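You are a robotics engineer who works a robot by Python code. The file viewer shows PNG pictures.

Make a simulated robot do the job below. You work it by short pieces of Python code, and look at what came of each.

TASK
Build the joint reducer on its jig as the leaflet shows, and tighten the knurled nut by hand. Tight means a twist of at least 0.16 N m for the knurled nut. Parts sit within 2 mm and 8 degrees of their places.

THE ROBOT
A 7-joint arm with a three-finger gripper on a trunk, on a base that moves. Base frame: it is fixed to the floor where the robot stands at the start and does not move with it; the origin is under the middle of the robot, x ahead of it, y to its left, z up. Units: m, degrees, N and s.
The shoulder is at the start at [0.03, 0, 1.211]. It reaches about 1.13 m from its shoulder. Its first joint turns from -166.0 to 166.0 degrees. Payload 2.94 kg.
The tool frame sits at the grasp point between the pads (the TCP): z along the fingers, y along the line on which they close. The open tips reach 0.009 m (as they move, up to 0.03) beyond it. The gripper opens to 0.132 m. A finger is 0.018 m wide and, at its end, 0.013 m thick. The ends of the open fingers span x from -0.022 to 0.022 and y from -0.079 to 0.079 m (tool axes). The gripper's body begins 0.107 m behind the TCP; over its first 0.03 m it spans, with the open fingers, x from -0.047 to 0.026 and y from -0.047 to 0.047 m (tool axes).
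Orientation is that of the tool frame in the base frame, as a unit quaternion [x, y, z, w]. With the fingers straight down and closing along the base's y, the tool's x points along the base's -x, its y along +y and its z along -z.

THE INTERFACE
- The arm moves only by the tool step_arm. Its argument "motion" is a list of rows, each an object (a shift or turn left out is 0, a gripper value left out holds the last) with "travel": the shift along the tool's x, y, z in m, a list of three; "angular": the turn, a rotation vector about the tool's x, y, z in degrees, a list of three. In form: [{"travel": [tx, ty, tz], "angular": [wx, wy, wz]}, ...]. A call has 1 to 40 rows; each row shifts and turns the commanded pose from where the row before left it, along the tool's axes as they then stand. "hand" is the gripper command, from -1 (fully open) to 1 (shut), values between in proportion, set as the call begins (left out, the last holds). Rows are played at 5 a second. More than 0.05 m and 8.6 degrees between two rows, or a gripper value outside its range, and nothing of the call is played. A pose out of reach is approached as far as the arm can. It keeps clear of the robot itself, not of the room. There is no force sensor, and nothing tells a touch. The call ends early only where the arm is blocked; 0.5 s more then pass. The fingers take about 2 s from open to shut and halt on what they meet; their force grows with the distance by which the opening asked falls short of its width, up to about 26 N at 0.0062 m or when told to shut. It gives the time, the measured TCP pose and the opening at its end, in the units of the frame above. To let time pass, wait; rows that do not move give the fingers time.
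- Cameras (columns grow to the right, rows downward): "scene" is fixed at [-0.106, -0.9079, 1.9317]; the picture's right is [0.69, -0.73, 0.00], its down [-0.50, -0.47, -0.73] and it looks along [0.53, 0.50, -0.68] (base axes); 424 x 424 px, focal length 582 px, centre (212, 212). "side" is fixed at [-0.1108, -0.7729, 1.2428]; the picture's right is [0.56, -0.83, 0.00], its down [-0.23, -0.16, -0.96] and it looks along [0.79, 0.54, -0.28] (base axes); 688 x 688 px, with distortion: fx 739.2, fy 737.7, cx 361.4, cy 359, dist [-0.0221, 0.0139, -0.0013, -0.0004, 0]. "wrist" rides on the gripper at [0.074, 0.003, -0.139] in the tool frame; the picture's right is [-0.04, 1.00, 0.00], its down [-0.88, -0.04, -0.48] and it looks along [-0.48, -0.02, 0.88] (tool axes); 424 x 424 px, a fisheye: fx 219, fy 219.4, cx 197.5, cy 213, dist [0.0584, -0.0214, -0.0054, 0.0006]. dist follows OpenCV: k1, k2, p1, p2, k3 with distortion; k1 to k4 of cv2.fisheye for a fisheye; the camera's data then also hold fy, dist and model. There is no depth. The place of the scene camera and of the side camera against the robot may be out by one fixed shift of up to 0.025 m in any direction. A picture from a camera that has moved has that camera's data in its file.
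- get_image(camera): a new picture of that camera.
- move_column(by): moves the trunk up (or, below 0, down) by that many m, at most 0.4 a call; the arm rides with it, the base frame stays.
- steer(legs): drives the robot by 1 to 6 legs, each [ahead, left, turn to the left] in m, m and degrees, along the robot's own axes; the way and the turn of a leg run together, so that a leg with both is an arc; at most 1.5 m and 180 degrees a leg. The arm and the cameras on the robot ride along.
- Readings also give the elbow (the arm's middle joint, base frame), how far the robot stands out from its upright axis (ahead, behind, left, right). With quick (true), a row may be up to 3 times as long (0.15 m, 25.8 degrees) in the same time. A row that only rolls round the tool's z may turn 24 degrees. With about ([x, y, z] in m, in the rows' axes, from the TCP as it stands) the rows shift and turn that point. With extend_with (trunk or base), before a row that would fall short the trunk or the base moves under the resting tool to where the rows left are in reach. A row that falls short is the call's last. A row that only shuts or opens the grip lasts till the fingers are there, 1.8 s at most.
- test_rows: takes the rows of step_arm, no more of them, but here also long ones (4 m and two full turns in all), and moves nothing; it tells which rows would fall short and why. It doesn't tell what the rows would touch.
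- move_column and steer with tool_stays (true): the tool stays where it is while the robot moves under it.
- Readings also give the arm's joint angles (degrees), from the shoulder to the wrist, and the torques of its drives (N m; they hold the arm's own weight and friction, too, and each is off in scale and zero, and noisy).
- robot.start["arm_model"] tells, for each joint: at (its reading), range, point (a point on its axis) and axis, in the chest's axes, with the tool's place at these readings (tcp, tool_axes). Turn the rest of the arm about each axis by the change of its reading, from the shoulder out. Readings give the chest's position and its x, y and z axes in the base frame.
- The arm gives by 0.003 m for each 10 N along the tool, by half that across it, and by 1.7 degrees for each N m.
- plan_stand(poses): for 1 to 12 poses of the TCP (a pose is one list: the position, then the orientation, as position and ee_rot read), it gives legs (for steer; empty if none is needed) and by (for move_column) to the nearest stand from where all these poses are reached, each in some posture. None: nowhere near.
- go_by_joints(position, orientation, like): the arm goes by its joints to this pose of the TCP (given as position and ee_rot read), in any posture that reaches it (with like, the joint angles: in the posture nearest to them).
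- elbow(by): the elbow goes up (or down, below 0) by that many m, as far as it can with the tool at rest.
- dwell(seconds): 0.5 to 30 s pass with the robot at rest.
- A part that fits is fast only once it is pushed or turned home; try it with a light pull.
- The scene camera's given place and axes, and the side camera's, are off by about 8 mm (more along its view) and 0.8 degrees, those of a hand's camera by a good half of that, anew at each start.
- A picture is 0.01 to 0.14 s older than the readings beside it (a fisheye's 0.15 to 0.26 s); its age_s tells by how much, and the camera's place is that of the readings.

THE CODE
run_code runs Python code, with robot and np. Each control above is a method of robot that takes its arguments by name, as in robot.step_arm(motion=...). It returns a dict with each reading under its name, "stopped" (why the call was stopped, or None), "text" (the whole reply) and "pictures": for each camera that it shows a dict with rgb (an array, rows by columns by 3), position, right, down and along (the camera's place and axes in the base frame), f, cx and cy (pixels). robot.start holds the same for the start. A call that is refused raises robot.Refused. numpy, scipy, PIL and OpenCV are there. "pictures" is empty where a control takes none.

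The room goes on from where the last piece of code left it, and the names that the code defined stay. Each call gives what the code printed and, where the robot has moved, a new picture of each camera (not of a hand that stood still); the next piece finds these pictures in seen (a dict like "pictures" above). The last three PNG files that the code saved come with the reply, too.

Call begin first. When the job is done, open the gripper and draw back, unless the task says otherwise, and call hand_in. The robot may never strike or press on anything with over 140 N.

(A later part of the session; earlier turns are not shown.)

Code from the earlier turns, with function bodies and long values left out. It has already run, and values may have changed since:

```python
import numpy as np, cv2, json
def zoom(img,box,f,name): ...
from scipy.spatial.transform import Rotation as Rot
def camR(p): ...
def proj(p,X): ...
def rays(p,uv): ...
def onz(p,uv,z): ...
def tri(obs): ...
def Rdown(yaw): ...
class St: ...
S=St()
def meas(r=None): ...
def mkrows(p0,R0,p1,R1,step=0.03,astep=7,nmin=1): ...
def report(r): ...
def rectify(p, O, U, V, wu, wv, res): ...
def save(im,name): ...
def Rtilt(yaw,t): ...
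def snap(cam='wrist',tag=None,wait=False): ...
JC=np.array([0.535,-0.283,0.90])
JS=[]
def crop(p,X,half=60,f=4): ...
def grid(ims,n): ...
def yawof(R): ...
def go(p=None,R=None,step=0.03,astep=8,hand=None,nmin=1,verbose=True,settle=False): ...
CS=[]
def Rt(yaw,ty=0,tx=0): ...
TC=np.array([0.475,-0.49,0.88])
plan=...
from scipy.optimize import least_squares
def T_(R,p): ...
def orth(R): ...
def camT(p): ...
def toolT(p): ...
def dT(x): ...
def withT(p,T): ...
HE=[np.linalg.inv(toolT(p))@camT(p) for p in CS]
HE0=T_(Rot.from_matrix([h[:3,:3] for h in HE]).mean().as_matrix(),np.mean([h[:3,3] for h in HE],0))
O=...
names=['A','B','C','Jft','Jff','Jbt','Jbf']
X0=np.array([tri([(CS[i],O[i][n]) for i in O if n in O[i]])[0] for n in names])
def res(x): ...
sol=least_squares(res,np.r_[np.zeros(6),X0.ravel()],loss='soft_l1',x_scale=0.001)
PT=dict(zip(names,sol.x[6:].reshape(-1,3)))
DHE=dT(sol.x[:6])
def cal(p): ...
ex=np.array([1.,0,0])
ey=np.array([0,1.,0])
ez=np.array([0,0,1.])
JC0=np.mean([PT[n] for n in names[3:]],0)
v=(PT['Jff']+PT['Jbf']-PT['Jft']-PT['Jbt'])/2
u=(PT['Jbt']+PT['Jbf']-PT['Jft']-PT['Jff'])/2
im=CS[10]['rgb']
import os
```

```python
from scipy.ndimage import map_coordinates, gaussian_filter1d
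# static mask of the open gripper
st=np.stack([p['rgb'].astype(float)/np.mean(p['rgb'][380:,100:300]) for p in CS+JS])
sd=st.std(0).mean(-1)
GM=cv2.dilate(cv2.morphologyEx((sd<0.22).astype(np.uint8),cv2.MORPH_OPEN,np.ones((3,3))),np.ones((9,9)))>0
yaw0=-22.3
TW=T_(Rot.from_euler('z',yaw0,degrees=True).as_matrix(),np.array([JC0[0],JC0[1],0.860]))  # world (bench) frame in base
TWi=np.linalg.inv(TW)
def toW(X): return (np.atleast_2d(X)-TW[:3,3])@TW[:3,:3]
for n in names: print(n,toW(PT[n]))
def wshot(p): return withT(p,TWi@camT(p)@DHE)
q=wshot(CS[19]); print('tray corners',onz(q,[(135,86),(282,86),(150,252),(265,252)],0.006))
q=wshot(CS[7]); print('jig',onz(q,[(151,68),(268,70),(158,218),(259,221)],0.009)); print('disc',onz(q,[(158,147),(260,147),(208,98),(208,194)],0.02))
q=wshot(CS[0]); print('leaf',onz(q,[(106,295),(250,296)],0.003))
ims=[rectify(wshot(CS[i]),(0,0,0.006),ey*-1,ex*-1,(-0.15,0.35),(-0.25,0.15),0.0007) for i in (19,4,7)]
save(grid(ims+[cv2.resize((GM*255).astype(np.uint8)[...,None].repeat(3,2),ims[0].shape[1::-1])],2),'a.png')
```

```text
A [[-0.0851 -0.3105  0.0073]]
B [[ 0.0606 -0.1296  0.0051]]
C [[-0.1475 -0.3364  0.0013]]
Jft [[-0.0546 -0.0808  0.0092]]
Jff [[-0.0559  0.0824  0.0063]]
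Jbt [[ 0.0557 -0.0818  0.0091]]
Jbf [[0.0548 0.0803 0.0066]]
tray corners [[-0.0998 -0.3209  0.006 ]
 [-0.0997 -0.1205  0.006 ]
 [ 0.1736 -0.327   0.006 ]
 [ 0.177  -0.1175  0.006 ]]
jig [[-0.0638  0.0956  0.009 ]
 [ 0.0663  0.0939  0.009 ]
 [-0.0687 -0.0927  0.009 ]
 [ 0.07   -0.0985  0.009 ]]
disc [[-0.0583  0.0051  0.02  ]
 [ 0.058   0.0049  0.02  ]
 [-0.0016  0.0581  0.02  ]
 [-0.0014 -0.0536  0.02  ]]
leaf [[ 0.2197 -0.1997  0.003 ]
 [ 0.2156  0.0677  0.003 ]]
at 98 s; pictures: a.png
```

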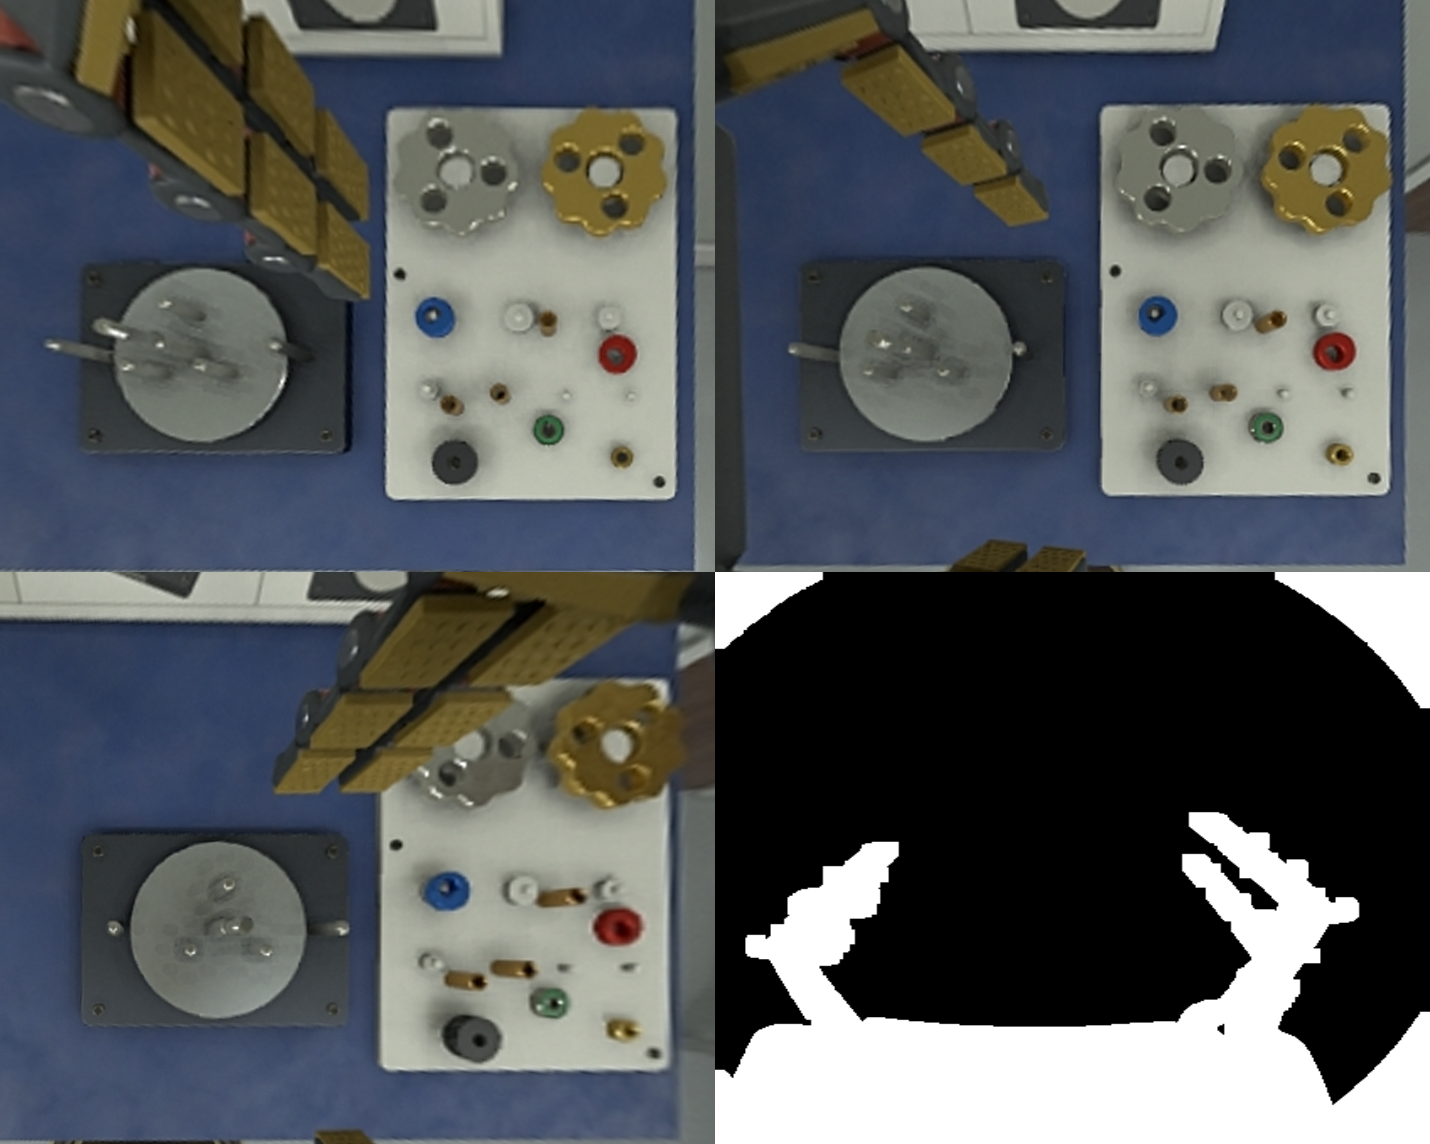

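```python
GM=cv2.morphologyEx(GM.astype(np.uint8),cv2.MORPH_CLOSE,np.ones((21,21)))>0
GM=cv2.dilate(GM.astype(np.uint8),np.ones((3,3)))>0
FOV=np.hypot(*np.meshgrid(np.arange(424)-197.5,np.arange(424)-213))<236
G=dict(xf=-0.147,af=0,ys=-0.336,as_=0,tx=0.037,ty=-0.221,tyaw=0,ta=0.137,tb=0.101,tz=0.006,ja=0.066,jb=0.093,jz=0.010,jx=0,jy=0,rc=0.057,cz=0.02,sx=0.0552,sy=0.0813,sz=0.010,
       Ax=-0.0851,Ay=-0.3105,Az=0.007,Bx=0.0606,By=-0.1296,Bz=0.007,b_tab=0,b_tray=0,b_jig=0,b_car=0)
def rect_pts(cx,cy,yaw,a,b,z,m,n):
    t=np.linspace(-1,1,n); X=[];N=[]
    for nx,ny in [(1,0),(-1,0),(0,1),(0,-1)]:
        if nx: X.append(np.stack([np.full(n,nx*a),t*(b-m)],1))
        else: X.append(np.stack([t*(a-m),np.full(n,ny*b)],1))
        N.append(np.tile([nx,ny],(n,1)))
    X=np.vstack(X);N=np.vstack(N).astype(float); c,s_=np.cos(yaw),np.sin(yaw); M=np.array([[c,-s_],[s_,c]])
    X=X@M.T+[cx,cy]; N=N@M.T
    return np.c_[X,np.full(len(X),z)],np.c_[N,np.zeros(len(X))]
def circ_pts(cx,cy,z,r,n):
    t=np.arange(n)*2*np.pi/n; N=np.stack([np.cos(t),np.sin(t),0*t],1); return N*r+[cx,cy,z],N
def model(g):
    y=np.linspace(-0.325,0.35,70); x=np.linspace(-0.135,0.33,45)
    X1=np.stack([g['xf']+g['af']*y,y,0*y],1); N1=np.tile([-1.,0,0],(len(y),1))
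    X2=np.stack([x,g['ys']+g['as_']*x,0*x],1); N2=np.tile([0,-1.,0],(len(x),1))
    X3,N3=rect_pts(g['tx'],g['ty'],g['tyaw'],g['ta'],g['tb'],g['tz'],0.012,36)
    X4,N4=rect_pts(g['jx'],g['jy'],0,g['ja'],g['jb'],g['jz'],0.01,24)
    X5,N5=circ_pts(0,0,g['cz'],g['rc'],90)
    X=np.vstack([X1,X2,X3,X4,X5]); N=np.vstack([N1,N2,N3,N4,N5]); C=np.r_[np.zeros(len(X1)+len(X2)),np.ones(len(X3)),np.full(len(X4),2),np.full(len(X5),3)].astype(int)
    B=np.array([[g['Ax'],g['Ay'],g['Az']],[g['Bx'],g['By'],g['Bz']]]+[[g['jx']+a*g['sx'],g['jy']+b*g['sy'],g['sz']] for a in(-1,1) for b in (-1,1)])
    return X,N,C,B,np.array([g['b_tab'],g['b_tray'],g['b_jig'],g['b_car']])
def img_normals(q,X,N):
    Tn=np.cross([0,0,1.],N); u=proj(q,X); t=proj(q,X+Tn*1e-4)-u; n=np.stack([t[:,1],-t[:,0]],1); n/=np.linalg.norm(n,axis=1)[:,None]+1e-12
    sg=np.sign(((proj(q,X+N*1e-4)-u)*n).sum(1)); return u,n*sg[:,None]
def profiles(im,u,n,L,ds=0.25,tw=(-0.7,0,0.7)):
    ss=np.arange(-L,L+1e-6,ds); t=np.stack([-n[:,1],n[:,0]],1); acc=0
    for w in tw:
        Pp=(u[:,None,:]+n[:,None,:]*ss[None,:,None]+t[:,None,:]*w).astype(np.float32)
        acc=acc+cv2.remap(im,Pp[...,0],Pp[...,1],cv2.INTER_CUBIC,borderMode=cv2.BORDER_REPLICATE)
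    return ss,acc/len(tw)
def peak(ss,sig,lim):
    gdt=gaussian_filter1d(sig,2.0,axis=1,order=1)/(ss[1]-ss[0]); g2=np.where(np.abs(ss)[None]<=lim,gdt,-1e9)
    k=np.clip(g2.argmax(1),1,len(ss)-2); i=np.arange(len(k)); a,b,c=gdt[i,k-1],gdt[i,k],gdt[i,k+1]
    d=np.clip(0.5*(a-c)/(a-2*b+c-1e-9),-1,1); good=(b>=a)&(b>=c)
    return ss[k]+d*(ss[1]-ss[0]),b*good,k
def detect(q,g,L,mask=None,use=(0,1,2,3),blobs=True):
    X,N,C,B,_=model(g); im=q['rgb'].astype(np.float32); H,W=im.shape[:2]
    u,n=img_normals(q,X,N); d=q['position']-X; d/=np.linalg.norm(d,axis=1)[:,None]
    ok=((d*N).sum(1)<-0.02)&(u[:,0]>5)&(u[:,0]<W-6)&(u[:,1]>5)&(u[:,1]<H-6)&((-d@q['along'])>0.4)&np.isin(C,use)&(d[:,2]>0.3)
    ui=np.clip(np.round(u).astype(int),0,H-1)
    if q['cam']=='wrist':
        m=GM if mask is None else mask; ok&=~m[ui[:,1],ui[:,0]]&FOV[ui[:,1],ui[:,0]]
    idx=np.where(ok)[0]; u=u[idx]; n=n[idx]; c=C[idx]
    if len(idx)==0: return None
    ss,pr=profiles(im,u,n,L+4)
    R_,G_,B_=pr[...,0],pr[...,1],pr[...,2]
    sig=np.where((c==0)[:,None],R_,np.where((c==1)[:,None],-R_,np.where((c==2)[:,None],B_-R_,-G_)))
    s0,amp,k=peak(ss,sig,L); i=np.arange(len(k))
    ci=pr[i,np.clip(k-12,0,len(ss)-1)]; co=pr[i,np.clip(k+12,0,len(ss)-1)]
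    blue=lambda v:(v[:,2]>1.42*v[:,0])&(v[:,2]>35); grey=lambda v:(np.abs(v[:,0]-v[:,2])<0.16*v[:,1])
    good=np.where(c==0,blue(ci)&grey(co)&(amp>10),np.where(c==1,blue(co)&grey(ci)&(ci[:,1]>100)&(amp>15),np.where(c==2,blue(co)&(ci[:,1]<95)&(ci[:,2]<1.35*ci[:,0])&(ci[:,2]>ci[:,0])&(amp>5),grey(ci)&(ci[:,1]>1.5*co[:,1])&(amp>12))))
    E=dict(idx=idx[good],n=n[good],u=(u+n*s0[:,None])[good],w=np.array([1,1,0.5,0.8])[c[good]])
    bi=[];bu=[]
    if blobs:
      gray=im.mean(-1)
      for j,b in enumerate(B):
        uv=proj(q,b)[0]; dd=q['position']-b; dd/=np.linalg.norm(dd)
        if not(8<uv[0]<W-9 and 8<uv[1]<H-9) or -dd@q['along']<0.4: continue
        if q['cam']=='wrist' and (m[int(uv[1]),int(uv[0])] or not FOV[int(uv[1]),int(uv[0])]): continue
        sgl=(im[...,2] if j>=2 else gray); J=np.stack([proj(q,b+ex*1e-3)[0]-uv,proj(q,b+ey*1e-3)[0]-uv],1)
        gx=np.arange(-7,7.01,0.5); A_,B2=np.meshgrid(gx,gx); rr=np.hypot(A_,B2); c0=uv.copy()
        for it in range(6):
            Pp=(c0+np.stack([A_,B2],-1)@J.T).astype(np.float32); pt=cv2.remap(np.ascontiguousarray(sgl),Pp[...,0],Pp[...,1],cv2.INTER_LINEAR)
            ring=(rr>5.5)&(rr<7); Am=np.c_[np.ones(ring.sum()),A_[ring],B2[ring]]; co_=np.linalg.lstsq(Am,pt[ring],rcond=None)[0]; bg=co_[0]+co_[1]*A_+co_[2]*B2
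            wv=np.clip((bg-pt)/bg-0.1,0,0.55)*(rr<5.5)
            if wv.sum()<1e-6: break
            c0=c0+J@np.array([(wv*A_).sum(),(wv*B2).sum()])/wv.sum()
        if wv.sum()>(30 if j<2 else 6) and np.std(pt[ring]-bg[ring])<0.12*co_[0] and np.linalg.norm(c0-uv)<L+1: bi.append(j); bu.append(c0)
    E['bi']=np.array(bi,int); E['bu']=np.array(bu).reshape(-1,2); return E
def eres(q,M,E):
    X,N,C,B,bias=M
    r=(((proj(q,X[E['idx']])-E['u'])*E['n']).sum(1)+bias[C[E['idx']]])*E['w']
    if len(E['bi']): r=np.r_[r,((proj(q,B[E['bi']])-E['bu'])*np.where(E['bi']<2,2.0,1.0)[:,None]).ravel()]
    return r
def locate(q,g,Ls=(6,3,2,1.5),prior=(0.004,0.012),sig=0.25,**kw):
    T0=camT(q); x=np.zeros(6); M=model(g)
    for L in Ls:
        E=detect(withT(q,T0@dT(x)),g,L,**kw)
        f=lambda x:np.r_[eres(withT(q,T0@dT(x)),M,E)/sig,x[:3]/prior[0],x[3:]/prior[1]]
        so=least_squares(f,x,loss='soft_l1' if L>2.5 else 'cauchy',f_scale=2.0,x_scale=[1e-3]*3+[4e-3]*3); x=so.x
    qq=withT(q,T0@dT(x)); qq['E']=E; r=eres(qq,M,E); qq['rms']=1.48*np.median(np.abs(r)); qq['nE']=len(r); qq['cov']=np.linalg.inv(so.jac.T@so.jac); return qq
ALL=[p for p in JS]+CS
QS=[locate(wshot(p),G,Ls=(7,4,3)) for p in ALL]
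print([(round(q['rms'],2),q['nE'],len(q['E']['bi'])) for q in QS])
```

```text
[(np.float64(0.56), 238, 6), (np.float64(0.53), 235, 6), (np.float64(0.57), 289, 6), (np.float64(0.46), 222, 6), (np.float64(0.54), 285, 5), (np.float64(0.47), 227, 5), (np.float64(0.39), 205, 5), (np.float64(0.48), 208, 5), (np.float64(0.59), 216, 6), (np.float64(0.43), 304, 6), (np.float64(0.63), 274, 6), (np.float64(0.5), 212, 5), (np.float64(0.72), 252, 6), (np.float64(0.56), 266, 5), (np.float64(0.84), 185, 4), (np.float64(0.46), 165, 6), (np.float64(0.47), 245, 6), (np.float64(0.47), 269, 4), (np.float64(0.61), 254, 3), (np.float64(0.61), 244, 3), (np.float64(0.39), 245, 4), (np.float64(0.34), 200, 4), (np.float64(0.34), 167, 4), (np.float64(0.71), 195, 4), (np.float64(0.43), 303, 5)]
at 98 s; pictures: none, as the robot has not moved
```

```python
def BA(QS,g,free,iters=4,sig=0.25,fix=None):
    g=dict(g); Ts=[camT(q) for q in QS]; ng=len(free)
    for it in range(iters):
        M=model(g); Ms=[]
        for k in free:
            g2=dict(g); g2[k]+=1e-6; Ms.append(model(g2))
        Hs=np.zeros((ng,ng)); bs=np.zeros(ng); st_=[]; allr=[]
        for q,T in zip(QS,Ts):
            qq=withT(q,T); E=q['E']; r=eres(qq,M,E); allr.append(r)
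            Jg=np.stack([(eres(qq,m,E)-r)/1e-6 for m in Ms],1); Jp=np.stack([(eres(withT(q,T@dT(np.eye(6)[k]*1e-6)),M,E)-r)/1e-6 for k in range(6)],1)
            w=1/(1+(r/(2*sig))**2)/sig**2
            Hpp=Jp.T@(Jp*w[:,None])+np.diag([1/0.02**2]*3+[1/0.05**2]*3); Hpg=Jp.T@(Jg*w[:,None]); bp=Jp.T@(w*r); Hi=np.linalg.inv(Hpp)
            Hs+=Jg.T@(Jg*w[:,None])-Hpg.T@Hi@Hpg; bs+=Jg.T@(w*r)-Hpg.T@Hi@bp; st_.append((Hi,Hpg,bp))
        Hs+=np.diag([1/(0.3 if k.startswith('b_') else 0.02)**2 for k in free]); dg=-np.linalg.solve(Hs,bs)
        for k,d in zip(free,dg): g[k]+=d
        Ts=[T@dT(-Hi@(bp+Hpg@dg)) for T,(Hi,Hpg,bp) in zip(Ts,st_)]
    r=np.concatenate(allr); print('rms',1.48*np.median(np.abs(r)),len(r))
    return [withT(q,T) for q,T in zip(QS,Ts)],g,dict(zip(free,np.sqrt(np.diag(np.linalg.inv(Hs)))))
free=[k for k in G if k not in ('Ay',)]
for L in (3,2,1.5,1.2):
    for q in QS: q['E']=detect(q,G,L)
    QS,G,sdv=BA(QS,G,free,sig=0.15*L)
print({k:(round(v*1000,2),round(sdv.get(k,0)*1000,2)) for k,v in G.items()})
def overlay(q,f=3):
    im=cv2.resize(q['rgb'],None,fx=f,fy=f,interpolation=cv2.INTER_CUBIC); E=q['E']; M=model(G); r=eres(q,M,E)
    for u,rr in zip(E['u'],r): cv2.circle(im,tuple(np.round((u+0.5)*f-0.5).astype(int)),1,(0,255,0) if abs(rr)<0.4 else (255,0,0),-1)
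    for u in E['bu']: cv2.circle(im,tuple(np.round((u+0.5)*f-0.5).astype(int)),2,(255,255,0),-1)
    return im
save(grid([overlay(QS[i],2) for i in (5,7,12,19)],2),'a.png')
```

```text
rms 0.10797199695634796 5880
rms 0.10819652583149478 5917
rms 0.1068738280597131 5895
rms 0.10518420288926501 5878
{'xf': (np.float64(-149.85), np.float64(0.1)), 'af': (np.float64(0.86), np.float64(0.29)), 'ys': (np.float64(-337.37), np.float64(0.1)), 'as_': (np.float64(-0.7), np.float64(0.33)), 'tx': (np.float64(39.83), np.float64(0.06)), 'ty': (np.float64(-220.6), np.float64(0.05)), 'tyaw': (np.float64(-0.87), np.float64(0.29)), 'ta': (np.float64(137.81), np.float64(0.08)), 'tb': (np.float64(101.69), np.float64(0.07)), 'tz': (np.float64(5.22), np.float64(0.09)), 'ja': (np.float64(66.15), np.float64(0.12)), 'jb': (np.float64(92.1), np.float64(0.13)), 'jz': (np.float64(10.55), np.float64(0.17)), 'jx': (np.float64(0.14), np.float64(0.02)), 'jy': (np.float64(0.02), np.float64(0.02)), 'rc': (np.float64(57.71), np.float64(0.1)), 'cz': (np.float64(21.16), np.float64(0.14)), 'sx': (np.float64(54.06), np.float64(0.04)), 'sy': (np.float64(80.18), np.float64(0.04)), 'sz': (np.float64(11.96), np.float64(0.13)), 'Ax': (np.float64(-86.23), np.float64(0.09)), 'Ay': (-310.5, 0), 'Az': (np.float64(6.93), np.float64(0.13)), 'Bx': (np.float64(60.12), np.float64(0.05)), 'By': (np.float64(-128.4), np.float64(0.05)), 'Bz': (np.float64(6.57), np.float64(0.12)), 'b_tab': (np.float64(211.21), np.float64(58.52)), 'b_tray': (np.float64(427.29), np.float64(53.27)), 'b_jig': (np.float64(297.58), np.float64(107.89)), 'b_car': (np.float64(333.56), np.float64(85.75))}
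at 98 s; pictures: a.png
```

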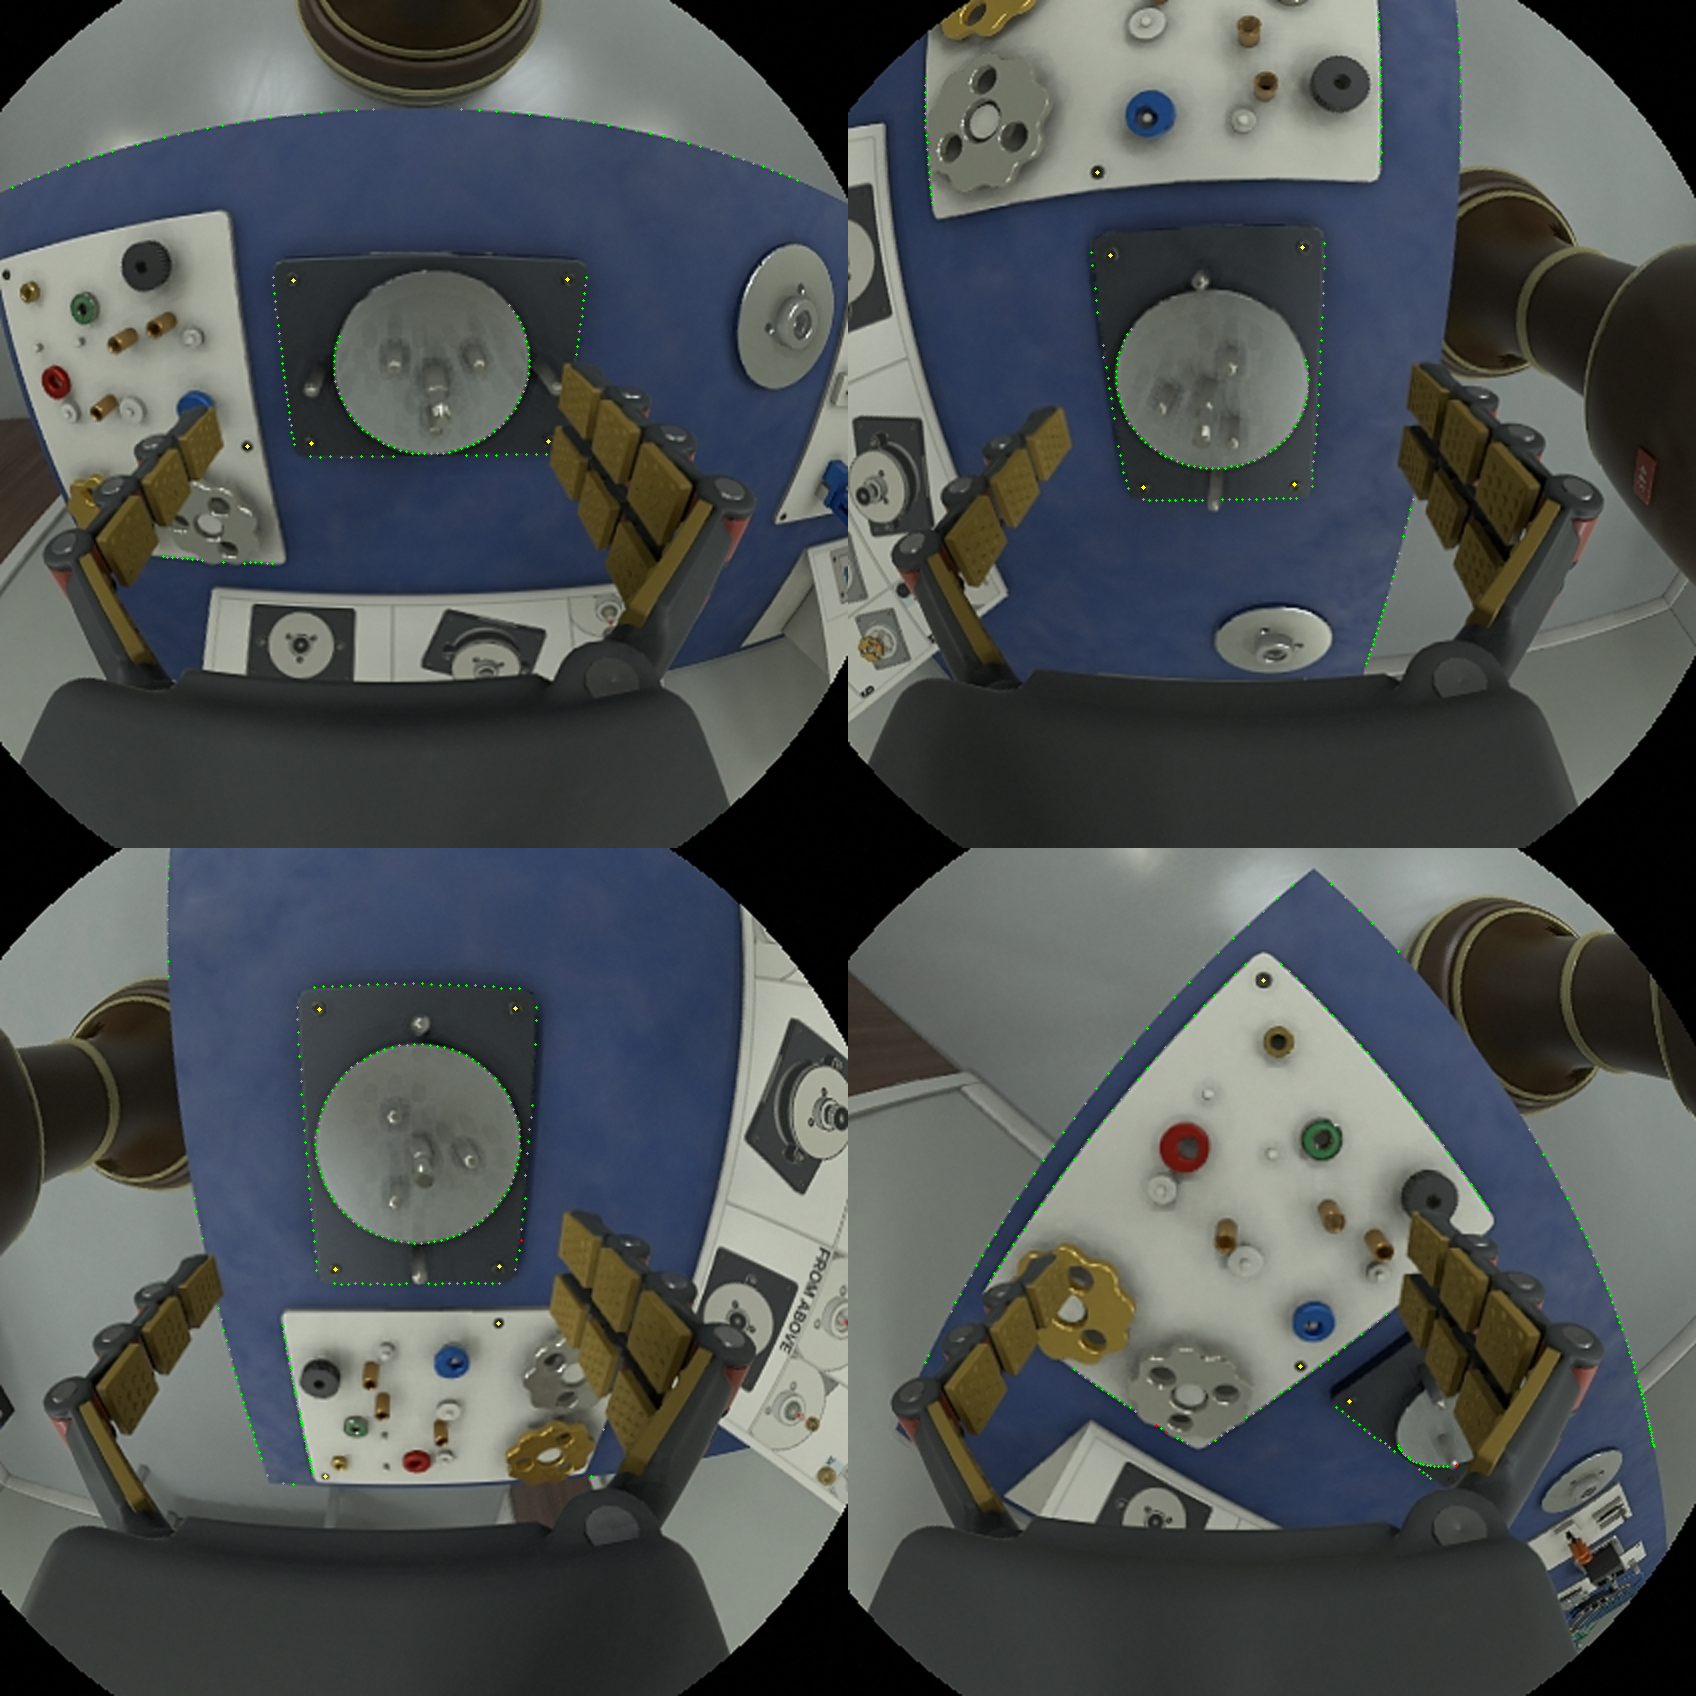

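```python
def vec(T): return np.r_[T[:3,3],Rot.from_matrix(T[:3,:3]).as_rotvec()]
def avgT(A,B): return A@dT(vec(np.linalg.inv(A)@B)/2)
def toolread(p): return avgT(toolT(p),camT(p)@np.linalg.inv(HE0))
def hres(x,use_scale=True):
    tw=TW@dT(x[:6]); he=HE0@DHE@dT(x[6:12]); out=[]
    for p,q in zip(ALL,QS):
        Tc=camT(q); Tc[:3,3]*=1+x[12]
        Tt=Tc@np.linalg.inv(he); Tr=np.linalg.inv(tw)@toolread(p)
        out.append(np.r_[(Tt[:3,3]-Tr[:3,3])*1000,np.degrees(Rot.from_matrix(Tt[:3,:3]@Tr[:3,:3].T).as_rotvec())])
    return np.array(out)
so=least_squares(lambda x:(hres(x)*[1,1,1,4,4,4]).ravel(),np.zeros(13),x_scale=1e-3)
print(so.x); E_=hres(so.x); print(E_.std(0))
for p,e in zip(ALL,E_): print(np.round(e,2), np.round(p['j']))
print(HE0@DHE@dT(so.x[6:12])); print(TW@dT(so.x[:6]))
```

```text
[ 0.0002 -0.0014 -0.0003  0.0006  0.0009  0.0017 -0.     -0.0006 -0.0011 -0.0044  0.0019 -0.     -0.002 ]
[0.4898 0.6225 0.4937 0.0647 0.0762 0.0519]
[ 1.02  1.02 -0.24  0.02  0.11 -0.02] [29. 18. 26. 92. -0. 43. -8.]
[ 0.05 -0.22 -0.08  0.03 -0.1  -0.03] [29. 18. 26. 92. -0. 43. 52.]
[-0.26  0.34  0.81  0.03 -0.07  0.04] [ 29.  19.  27.  92.  -0.  42. 112.]
[ 0.38  0.45 -0.52  0.07 -0.03  0.02] [ 30.  20.  27.  92.   1.  41. 172.]
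[-0.14  0.62  0.27  0.08 -0.03 -0.  ] [ 30.  20.  27.  92.   1.  41. 112.]
[ 0.31 -0.77  0.66 -0.05 -0.   -0.04] [29. 21. 29. 90.  0. 40. -8.]
[-0.8   0.09 -0.68  0.04 -0.15  0.04] [ 29.  21.  29.  90.   0.  40. -54.]
[-0.67 -0.6  -0.41  0.12 -0.07  0.04] [ 30.  21.  29.  90.   0.  40. -98.]
[ 0.02 -0.39  0.63  0.06  0.09  0.09] [  29.   21.   30.   90.    0.   40. -143.]
[-0.64  0.43  0.76 -0.11 -0.06 -0.05] [ 26.  17.  35.  90. -31.  41. -71.]
[ 0.34  0.22 -0.16 -0.1   0.07 -0.05] [28. 34. 27. 70. -3. 74. -6.]
[ 0.2  -0.14 -0.23 -0.08 -0.01 -0.04] [30. 16. 36. 86.  0. 42. 36.]
[ 0.75 -1.57 -0.66 -0.04  0.03 -0.04] [30. 16. 36. 86.  0. 42. 81.]
[ 0.6   0.41 -0.57  0.05  0.05 -0.07] [ 30.  16.  35.  86.   1.  42. 126.]
[-0.57  0.61  0.72 -0.1  -0.07  0.13] [ 31.  18.  36.  86. -30.  41. 104.]
[-0.38 -0.76 -0.02  0.07 -0.01 -0.  ] [ 42.  11.  39.  96.  41.  14. -60.]
[-0.81 -0.44  0.25  0.13 -0.06 -0.02] [ 30.  28.  17.  94. -31.  41.  14.]
[-0.15  1.44 -0.67  0.02 -0.13  0.06] [ 46.  35.  13.  87.  22.  56. -39.]
[ 0.1  -0.7   0.17  0.02  0.09  0.02] [ 48.  38.  14.  84.   0.  43. -27.]
[ 0.13 -0.11  0.41 -0.08  0.16  0.06] [ 48.  38.  15.  84.   0.  44. -72.]
[ 0.03 -0.14  0.13 -0.02 -0.03  0.07] [  48.   37.   15.   83.    0.   44. -117.]
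[-0.09  0.02 -0.51  0.04 -0.02 -0.06] [48. 37. 17. 82.  0. 43. 18.]
[ 0.01  0.04  0.59  0.    0.06 -0.05] [48. 37. 17. 82.  0. 44. 63.]
[-0.31  0.32 -0.14 -0.01  0.05 -0.01] [ 48.  37.  18.  82.   0.  44. 122.]
[ 0.88 -0.18 -0.5   0.    0.05  0.02] [ 48.  31.  16.  81.   0.  51. -27.]
[[-0.038  -0.8808 -0.472   0.0761]
 [ 0.9992 -0.0291 -0.0262  0.0088]
 [ 0.0094 -0.4726  0.8812 -0.1383]
 [ 0.      0.      0.      1.    ]]
[[ 0.9259  0.3779  0.0006  0.5589]
 [-0.3779  0.9259 -0.0008 -0.2657]
 [-0.0009  0.0006  1.      0.8597]
 [ 0.      0.      0.      1.    ]]
at 98 s; pictures: none, as the robot has not moved
```

```python
sc=0.998
for k in G:
    if k not in ('af','as_','tyaw') and not k.startswith('b_'): G[k]=float(G[k]*sc)
for i,q in enumerate(QS):
    T=camT(q); T[:3,3]*=sc; QS[i]=withT(q,T)
HE=HE0@DHE@dT(so.x[6:12]); DHE=np.linalg.inv(HE0)@HE; HEi=np.linalg.inv(HE)
TW=TW@dT(so.x[:6]); yaw0=np.degrees(np.arctan2(TW[1,0],TW[0,0])); TW=T_(Rot.from_euler('z',yaw0,degrees=True).as_matrix(),TW[:3,3]); TWi=np.linalg.inv(TW); print(yaw0,TW)
def wshot(p):
    if p['cam']=='wrist': return withT(p,TWi@toolread(p)@HE)
    return withT(p,TSIDE if p['cam']=='side' else TSCENE)
def W2B(X): return TW[:3,:3]@np.asarray(X,float)+TW[:3,3]
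def goW(X,yaw=None,ty=0,tx=0,**kw):
    R=None if yaw is None else Rt(yaw+yaw0,ty,tx)
    return go(None if X is None else W2B(X),R,**kw)
def look(mask=None,use=(0,1,2,3),tag=None,**kw):
    p=snap(tag=tag); q=locate(wshot(p),G,Ls=(3,1.5),prior=(0.0008,0.002),sig=0.2,mask=mask,use=use,**kw); q['tool']=camT(q)@HEi; return q
for q in QS: q['tool']=camT(q)@HEi
def cmdW(): return TWi@T_(S.R,S.p)
def tinfo(q):
    Tt=q['tool']; c=cmdW()
    print('tool mm',np.round(Tt[:3,3]*1000,2),'-cmd',np.round((Tt[:3,3]-c[:3,3])*1000,2),'rot',np.round(np.degrees(Rot.from_matrix(Tt[:3,:3]@c[:3,:3].T).as_rotvec()),2),'rms %.2f n %d'%(q['rms'],q['nE']),'w',q['w'])
# side camera on the model
ps=snap('side'); T0=TWi@camT(ps)
obj=np.array([[G['Ax'],G['Ay'],G['Az']],[G['Bx'],G['By'],G['Bz']],[-0.054,-0.08,0.012],[0.054,-0.08,0.012],[-0.054,0.08,0.012],[G['xf'],G['ys'],0]])
uv=np.array([[230+618/3,370+712/3],[230+615/3,370+335/3],[230+284/3,370+346/3],[230+524/3,370+277/3],[230+86/3,370+203/3],[391.5,664.5]])-0.33
s2=least_squares(lambda x:np.r_[(proj(withT(ps,T0@dT(x)),obj)-uv).ravel()/0.3,x[:3]/0.02,x[3:]/0.02],np.zeros(6),x_scale=1e-3); print(s2.x,s2.fun*0.3)
qs=locate(withT(ps,T0@dT(s2.x)),G,Ls=(3,2,1.5),prior=(0.01,0.02)); print(qs['rms'],qs['nE'],qs['E']['bi'],np.sqrt(np.diag(qs['cov'])))
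TSIDE=camT(qs); print(TSIDE); save(overlay(qs,2),'a.png')
```

```text
-22.202506024749706 [[ 0.9259  0.3779  0.      0.5589]
 [-0.3779  0.9259 -0.     -0.2657]
 [-0.      0.      1.      0.8597]
 [ 0.      0.      0.      1.    ]]
[-0.0033  0.0046  0.0237 -0.0058  0.0012 -0.0005] [ 0.0331  0.967   0.1486 -0.6746 -0.3664  0.5008  0.2022  0.1781 -0.0431 -0.1504  0.0181 -0.8012 -0.0491  0.0693  0.3553 -0.0874  0.0181 -0.0071]
0.11071669890078531 109 [0 2 3 4 5] [0.0005 0.0008 0.0008 0.0009 0.0006 0.0005]
[[ 0.8331 -0.1534  0.5314 -0.4243]
 [-0.5531 -0.2408  0.7975 -0.7063]
 [ 0.0056 -0.9584 -0.2855  0.3718]
 [ 0.      0.      0.      1.    ]]
at 98 s; pictures: a.png
```

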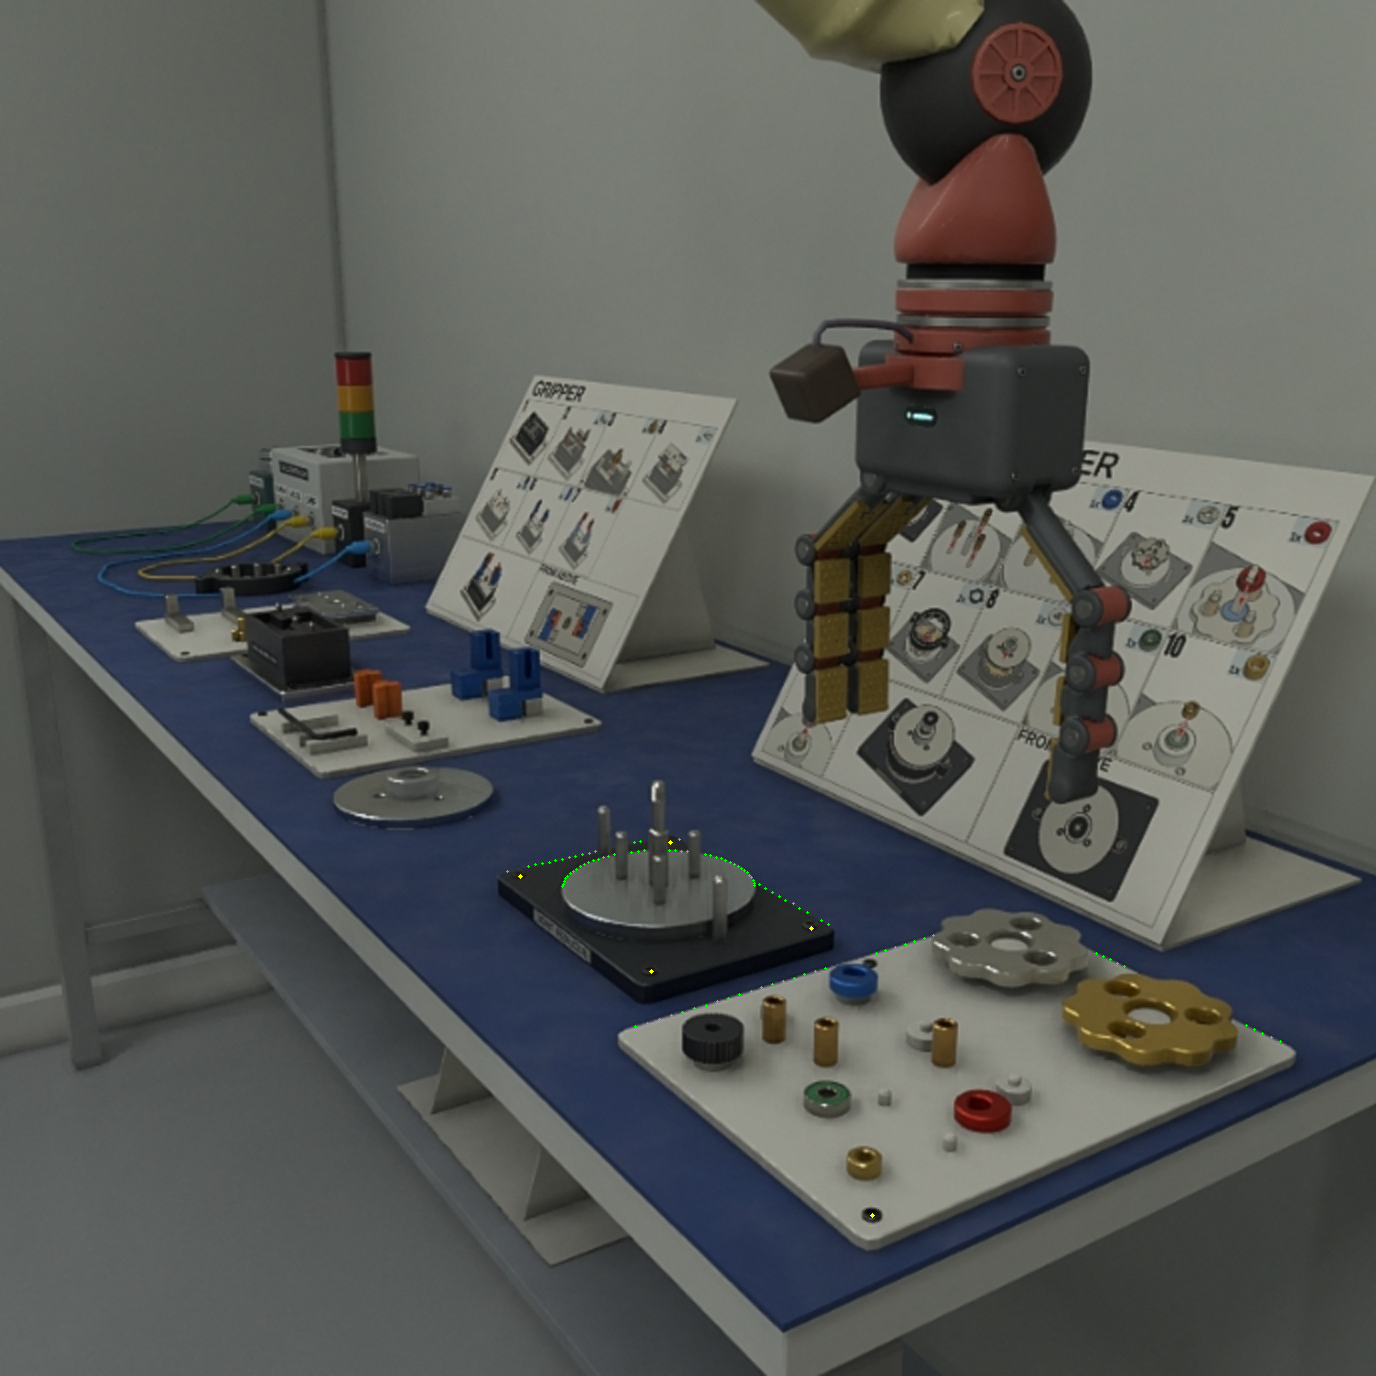

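```python
def RW(yaw,ty=0,tx=0): return Rt(yaw,ty,tx)
def tcp_for_cam(C,yaw,ty): return np.asarray(C,float)-RW(yaw,ty)@HE[:3,3]
goW([0,-0.1,0.16],0)
CU=[]
for yaw in (0,45,90,-45,-90):
    d=np.array([np.cos(np.radians(yaw)),np.sin(np.radians(yaw)),0])
    X=tcp_for_cam(-0.055*d+[0,0,0.12],yaw,-35)
    goW(X+[0,0,0.07],yaw,-35,verbose=False); goW(X,yaw,-35,step=0.02,settle=True,verbose=False)
    q=look(tag='cu'); tinfo(q); CU.append(q)
    goW(X+[0,0,0.07],yaw,-35,verbose=False)
goW([0,0,0.15],0)
def vview(q,X,wu=(-0.04,0.04),wz=(0.0,0.095),res=0.00015):
    d=np.asarray(X,float)-q['position']; d[2]=0; d/=np.linalg.norm(d); U=np.cross(d,ez)
    return rectify(q,[X[0],X[1],0],U,-ez,wu,(-wz[1],-wz[0]),res)
save(grid([vview(q,[0,0,0]) for q in CU]+[vview(qs,[0,0,0])],3),'a.png')
save(grid([q['rgb'] for q in CU],3),'b.png')
```

```text
t 99.8 pos [ 0.5197 -0.3591  1.0201] err mm [-1.4 -0.8  0.4] ang [-0.25 -0.07  0.05] w 0.132 stopped None
tool mm [ 86.28 -10.38  47.54] -cmd [-0.36 -1.58 -2.79] rot [ 0.25 -0.08 -0.22] rms 0.09 n 122 w 0.132
tool mm [65.94 53.22 47.49] -cmd [-1.54 -1.83 -2.84] rot [-0.08 -0.01 -0.08] rms 0.10 n 115 w 0.132
tool mm [ 8.75 84.8  47.58] -cmd [-0.04 -1.85 -2.75] rot [-0.02  0.08  0.07] rms 0.15 n 113 w 0.132
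tool mm [ 54.51 -68.3   46.77] -cmd [-0.54 -0.82 -3.56] rot [ 0.34 -0.24  0.06] rms 0.12 n 124 w 0.132
tool mm [-10.03 -87.23  49.77] -cmd [-1.24 -0.58 -0.56] rot [-0.06  0.09  0.18] rms 0.16 n 136 w 0.132
STOPPED/SHORT time: 127.4
position: [0.5483, -0.2859, 0.9987]
ee_rot: [0.384, 0.919, -0.077, 0.049]
grip_width: 0.132
joint angles: [25.1, 30.0, 3.3, 108.4, 164.1, -33.1, -146.8]
joint torques: [2.85, -22.2, -15.23, -11.4, 0.12, 0.22, -0.12]
elbow: [0.2738, -0.1144, 1.5635]
out of reach, approached as far as the arm can: row 10 (row 10: joint 5 at its end (1 is at the shoulder); short by 0.006 m and 8.0 degrees)
joints allow a turn about the tool's z of: [310.0, -20.0]
trunk travel left (down, up): [-0.27, 0.27]
robot x, y, heading: [0.0011, 0.0057, -0.0]
stands out: [0.623, 0.27, 0.27, 0.349]
chest position: [0.0062, -0.0021, 1.2056]
chest axes: [[1.0, 0.0, -0.0047], [0.0, 1.0, 0.0011], [0.0047, -0.0011, 1.0]]
Traceback (most recent call last):
  File "code17", line 12, in <module>
    goW([0,0,0.15],0)
    ~~~^^^^^^^^^^^^^^
  File "code16", line 15, in goW
    return go(None if X is None else W2B(X),R,**kw)
  File "code8", line 20, in go
    print('STOPPED/SHORT',r['text']); S.p,S.R=meas(r); raise RuntimeError('stopped')
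                                                       ^^^^^^^^^^^^^^^^^^^^^^^^^^^^^
RuntimeError: stopped
at 127 s; pictures: scene, wrist, side
```

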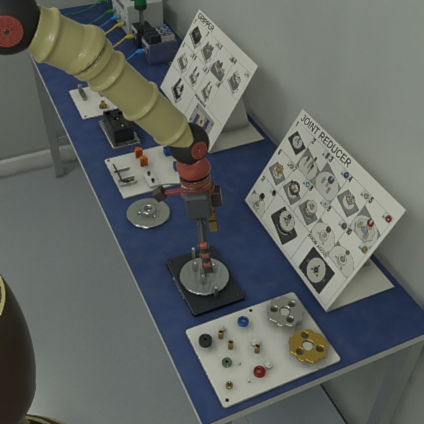

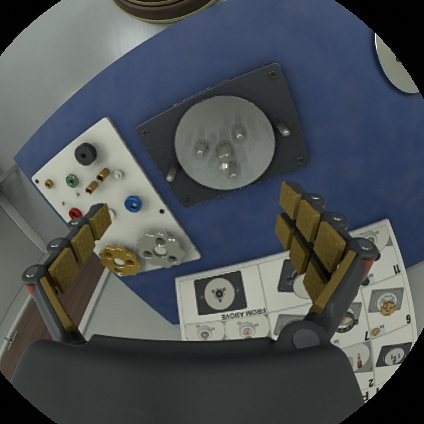

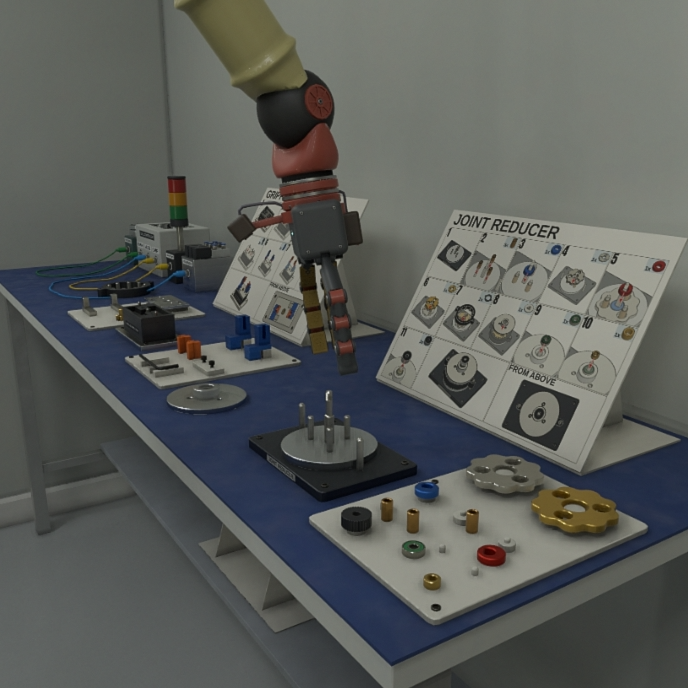

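```python
S.last=robot.dwell(seconds=0.5); S.p,S.R=meas()
go(S.p+[-0.06,0.02,0.17],settle=True)
def byjoints(X,yaw,like,ty=0):
    p=W2B(X); R=Rt(yaw+yaw0,ty); r=robot.go_by_joints(position=[float(v) for v in p],orientation=[float(v) for v in Rot.from_matrix(R).as_quat()],like=like)
    S.last=r; S.p=p; S.R=R; report(r); print(r['joint angles'])
byjoints([-0.05,0,0.30],0,[29,10,15,92,0,55,-8])
def vview(q,X,wu=(-0.04,0.04),wz=(0.0,0.095),res=0.00015):
    d=np.asarray(X,float)-q['position']; d[2]=0; d/=np.linalg.norm(d); U=np.cross(d,ez)
    return rectify(q,[X[0],X[1],0],U,-ez,wu,(-wz[1],-wz[0]),res)
save(grid([vview(q,[0,0,0]) for q in CU]+[vview(qs,[0,0,0])],3),'a.png')
save(grid([crop(q,[0,0,0.045],85,3.2) for q in CU],3),'b.png')
```

```text
STOPPED/SHORT time: 128.8
position: [0.5412, -0.2844, 1.0193]
ee_rot: [0.385, 0.918, -0.081, 0.048]
grip_width: 0.132
joint angles: [25.1, 27.7, 2.8, 109.5, 164.0, -34.8, -146.8]
joint torques: [3.31, -21.72, -14.79, -11.17, -0.11, 0.34, -0.05]
elbow: [0.2609, -0.1075, 1.5756]
out of reach, approached as far as the arm can: row 1 (row 1: joint 5 at its end (1 is at the shoulder); short by 0.005 m and 0.0 degrees)
joints allow a turn about the tool's z of: [310.0, -20.0]
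trunk travel left (down, up): [-0.27, 0.27]
robot x, y, heading: [0.0011, 0.0057, -0.0]
stands out: [0.616, 0.27, 0.27, 0.346]
chest position: [0.0061, -0.002, 1.2056]
chest axes: [[1.0, 0.0, -0.0046], [0.0, 1.0, 0.001], [0.0046, -0.001, 1.0]]
Traceback (most recent call last):
  File "code18", line 3, in <module>
    go(S.p+[-0.06,0.02,0.17],settle=True)
    ~~^^^^^^^^^^^^^^^^^^^^^^^^^^^^^^^^^^^
  File "code8", line 20, in go
    print('STOPPED/SHORT',r['text']); S.p,S.R=meas(r); raise RuntimeError('stopped')
                                                       ^^^^^^^^^^^^^^^^^^^^^^^^^^^^^
RuntimeError: stopped
at 129 s; pictures: scene, wrist, side
```

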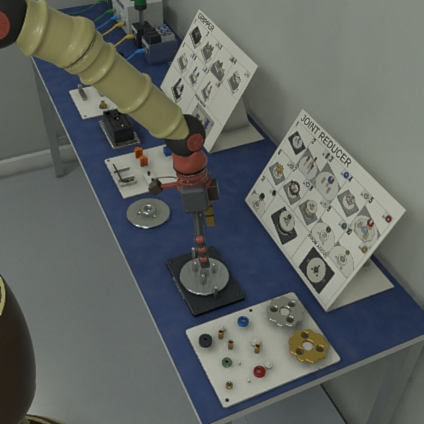

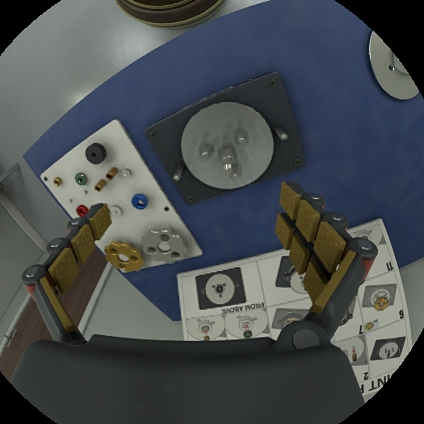

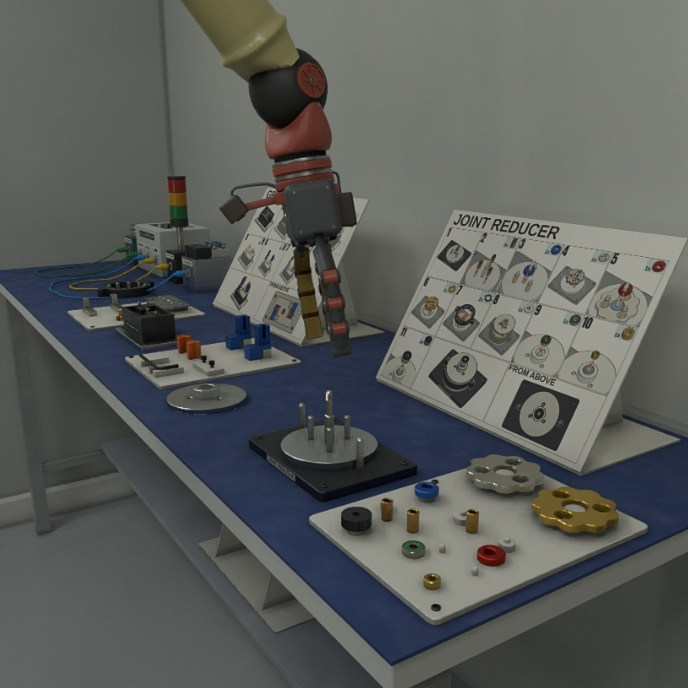

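```python
r=robot.move_column(by=0.16); S.last=r; S.p,S.R=meas(); print(r['text'])
def byjoints(X,yaw,like,ty=0):
    p=W2B(X); R=Rt(yaw+yaw0,ty); r=robot.go_by_joints(position=[float(v) for v in p],orientation=[float(v) for v in Rot.from_matrix(R).as_quat()],like=like)
    S.last=r; S.p=p; S.R=R; report(r); print(r['text'])
byjoints([-0.04,0,0.32],0,[29,18,26,92,0,43,-8])
def vview(q,X,wu=(-0.04,0.04),wz=(0.0,0.095),res=0.00015):
    d=np.asarray(X,float)-q['position']; d[2]=0; d/=np.linalg.norm(d); U=np.cross(d,ez)
    return rectify(q,[X[0],X[1],0],U,-ez,wu,(-wz[1],-wz[0]),res)
save(grid([vview(q,[0,0,0]) for q in CU]+[vview(qs,[0,0,0])],3),'a.png')
save(grid([crop(q,[0,0,0.045],85,3.2) for q in CU],3),'b.png')
```

```text
time: 131.4
position: [0.5417, -0.2853, 1.179]
ee_rot: [0.385, 0.918, -0.081, 0.047]
grip_width: 0.132
joint angles: [25.1, 27.7, 2.7, 109.7, 164.0, -34.7, -146.7]
joint torques: [2.77, -22.11, -14.97, -11.22, 0.13, 0.22, -0.16]
elbow: [0.2571, -0.1063, 1.7359]
trunk travel left (down, up): [-0.43, 0.11]
robot x, y, heading: [0.0011, 0.0057, -0.0]
stands out: [0.616, 0.27, 0.27, 0.346]
chest position: [0.0069, -0.0023, 1.365]
chest axes: [[1.0, 0.0, -0.0047], [0.0, 1.0, 0.0011], [0.0047, -0.0011, 1.0]]
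t 136.5 pos [ 0.5227 -0.2509  1.1805] err mm [ 0.8 -0.3  0.8] ang [ 0.09 -0.13  0.05] w 0.132 stopped None
time: 136.5
position: [0.5227, -0.2509, 1.1805]
ee_rot: [0.192, 0.981, 0.001, 0.001]
grip_width: 0.132
joint angles: [27.3, 24.5, 4.1, 108.8, 0.3, 42.4, -5.3]
joint torques: [3.07, -21.35, -14.83, -11.29, 0.45, 0.18, -0.15]
elbow: [0.2413, -0.1078, 1.7259]
trunk travel left (down, up): [-0.43, 0.11]
robot x, y, heading: [0.0011, 0.0057, -0.0]
stands out: [0.587, 0.27, 0.27, 0.335]
chest position: [0.0055, -0.0021, 1.3454]
chest axes: [[1.0, 0.0, -0.0045], [0.0, 1.0, 0.001], [0.0045, -0.001, 1.0]]
at 137 s; pictures: scene, wrist, side, a.png, b.png
```

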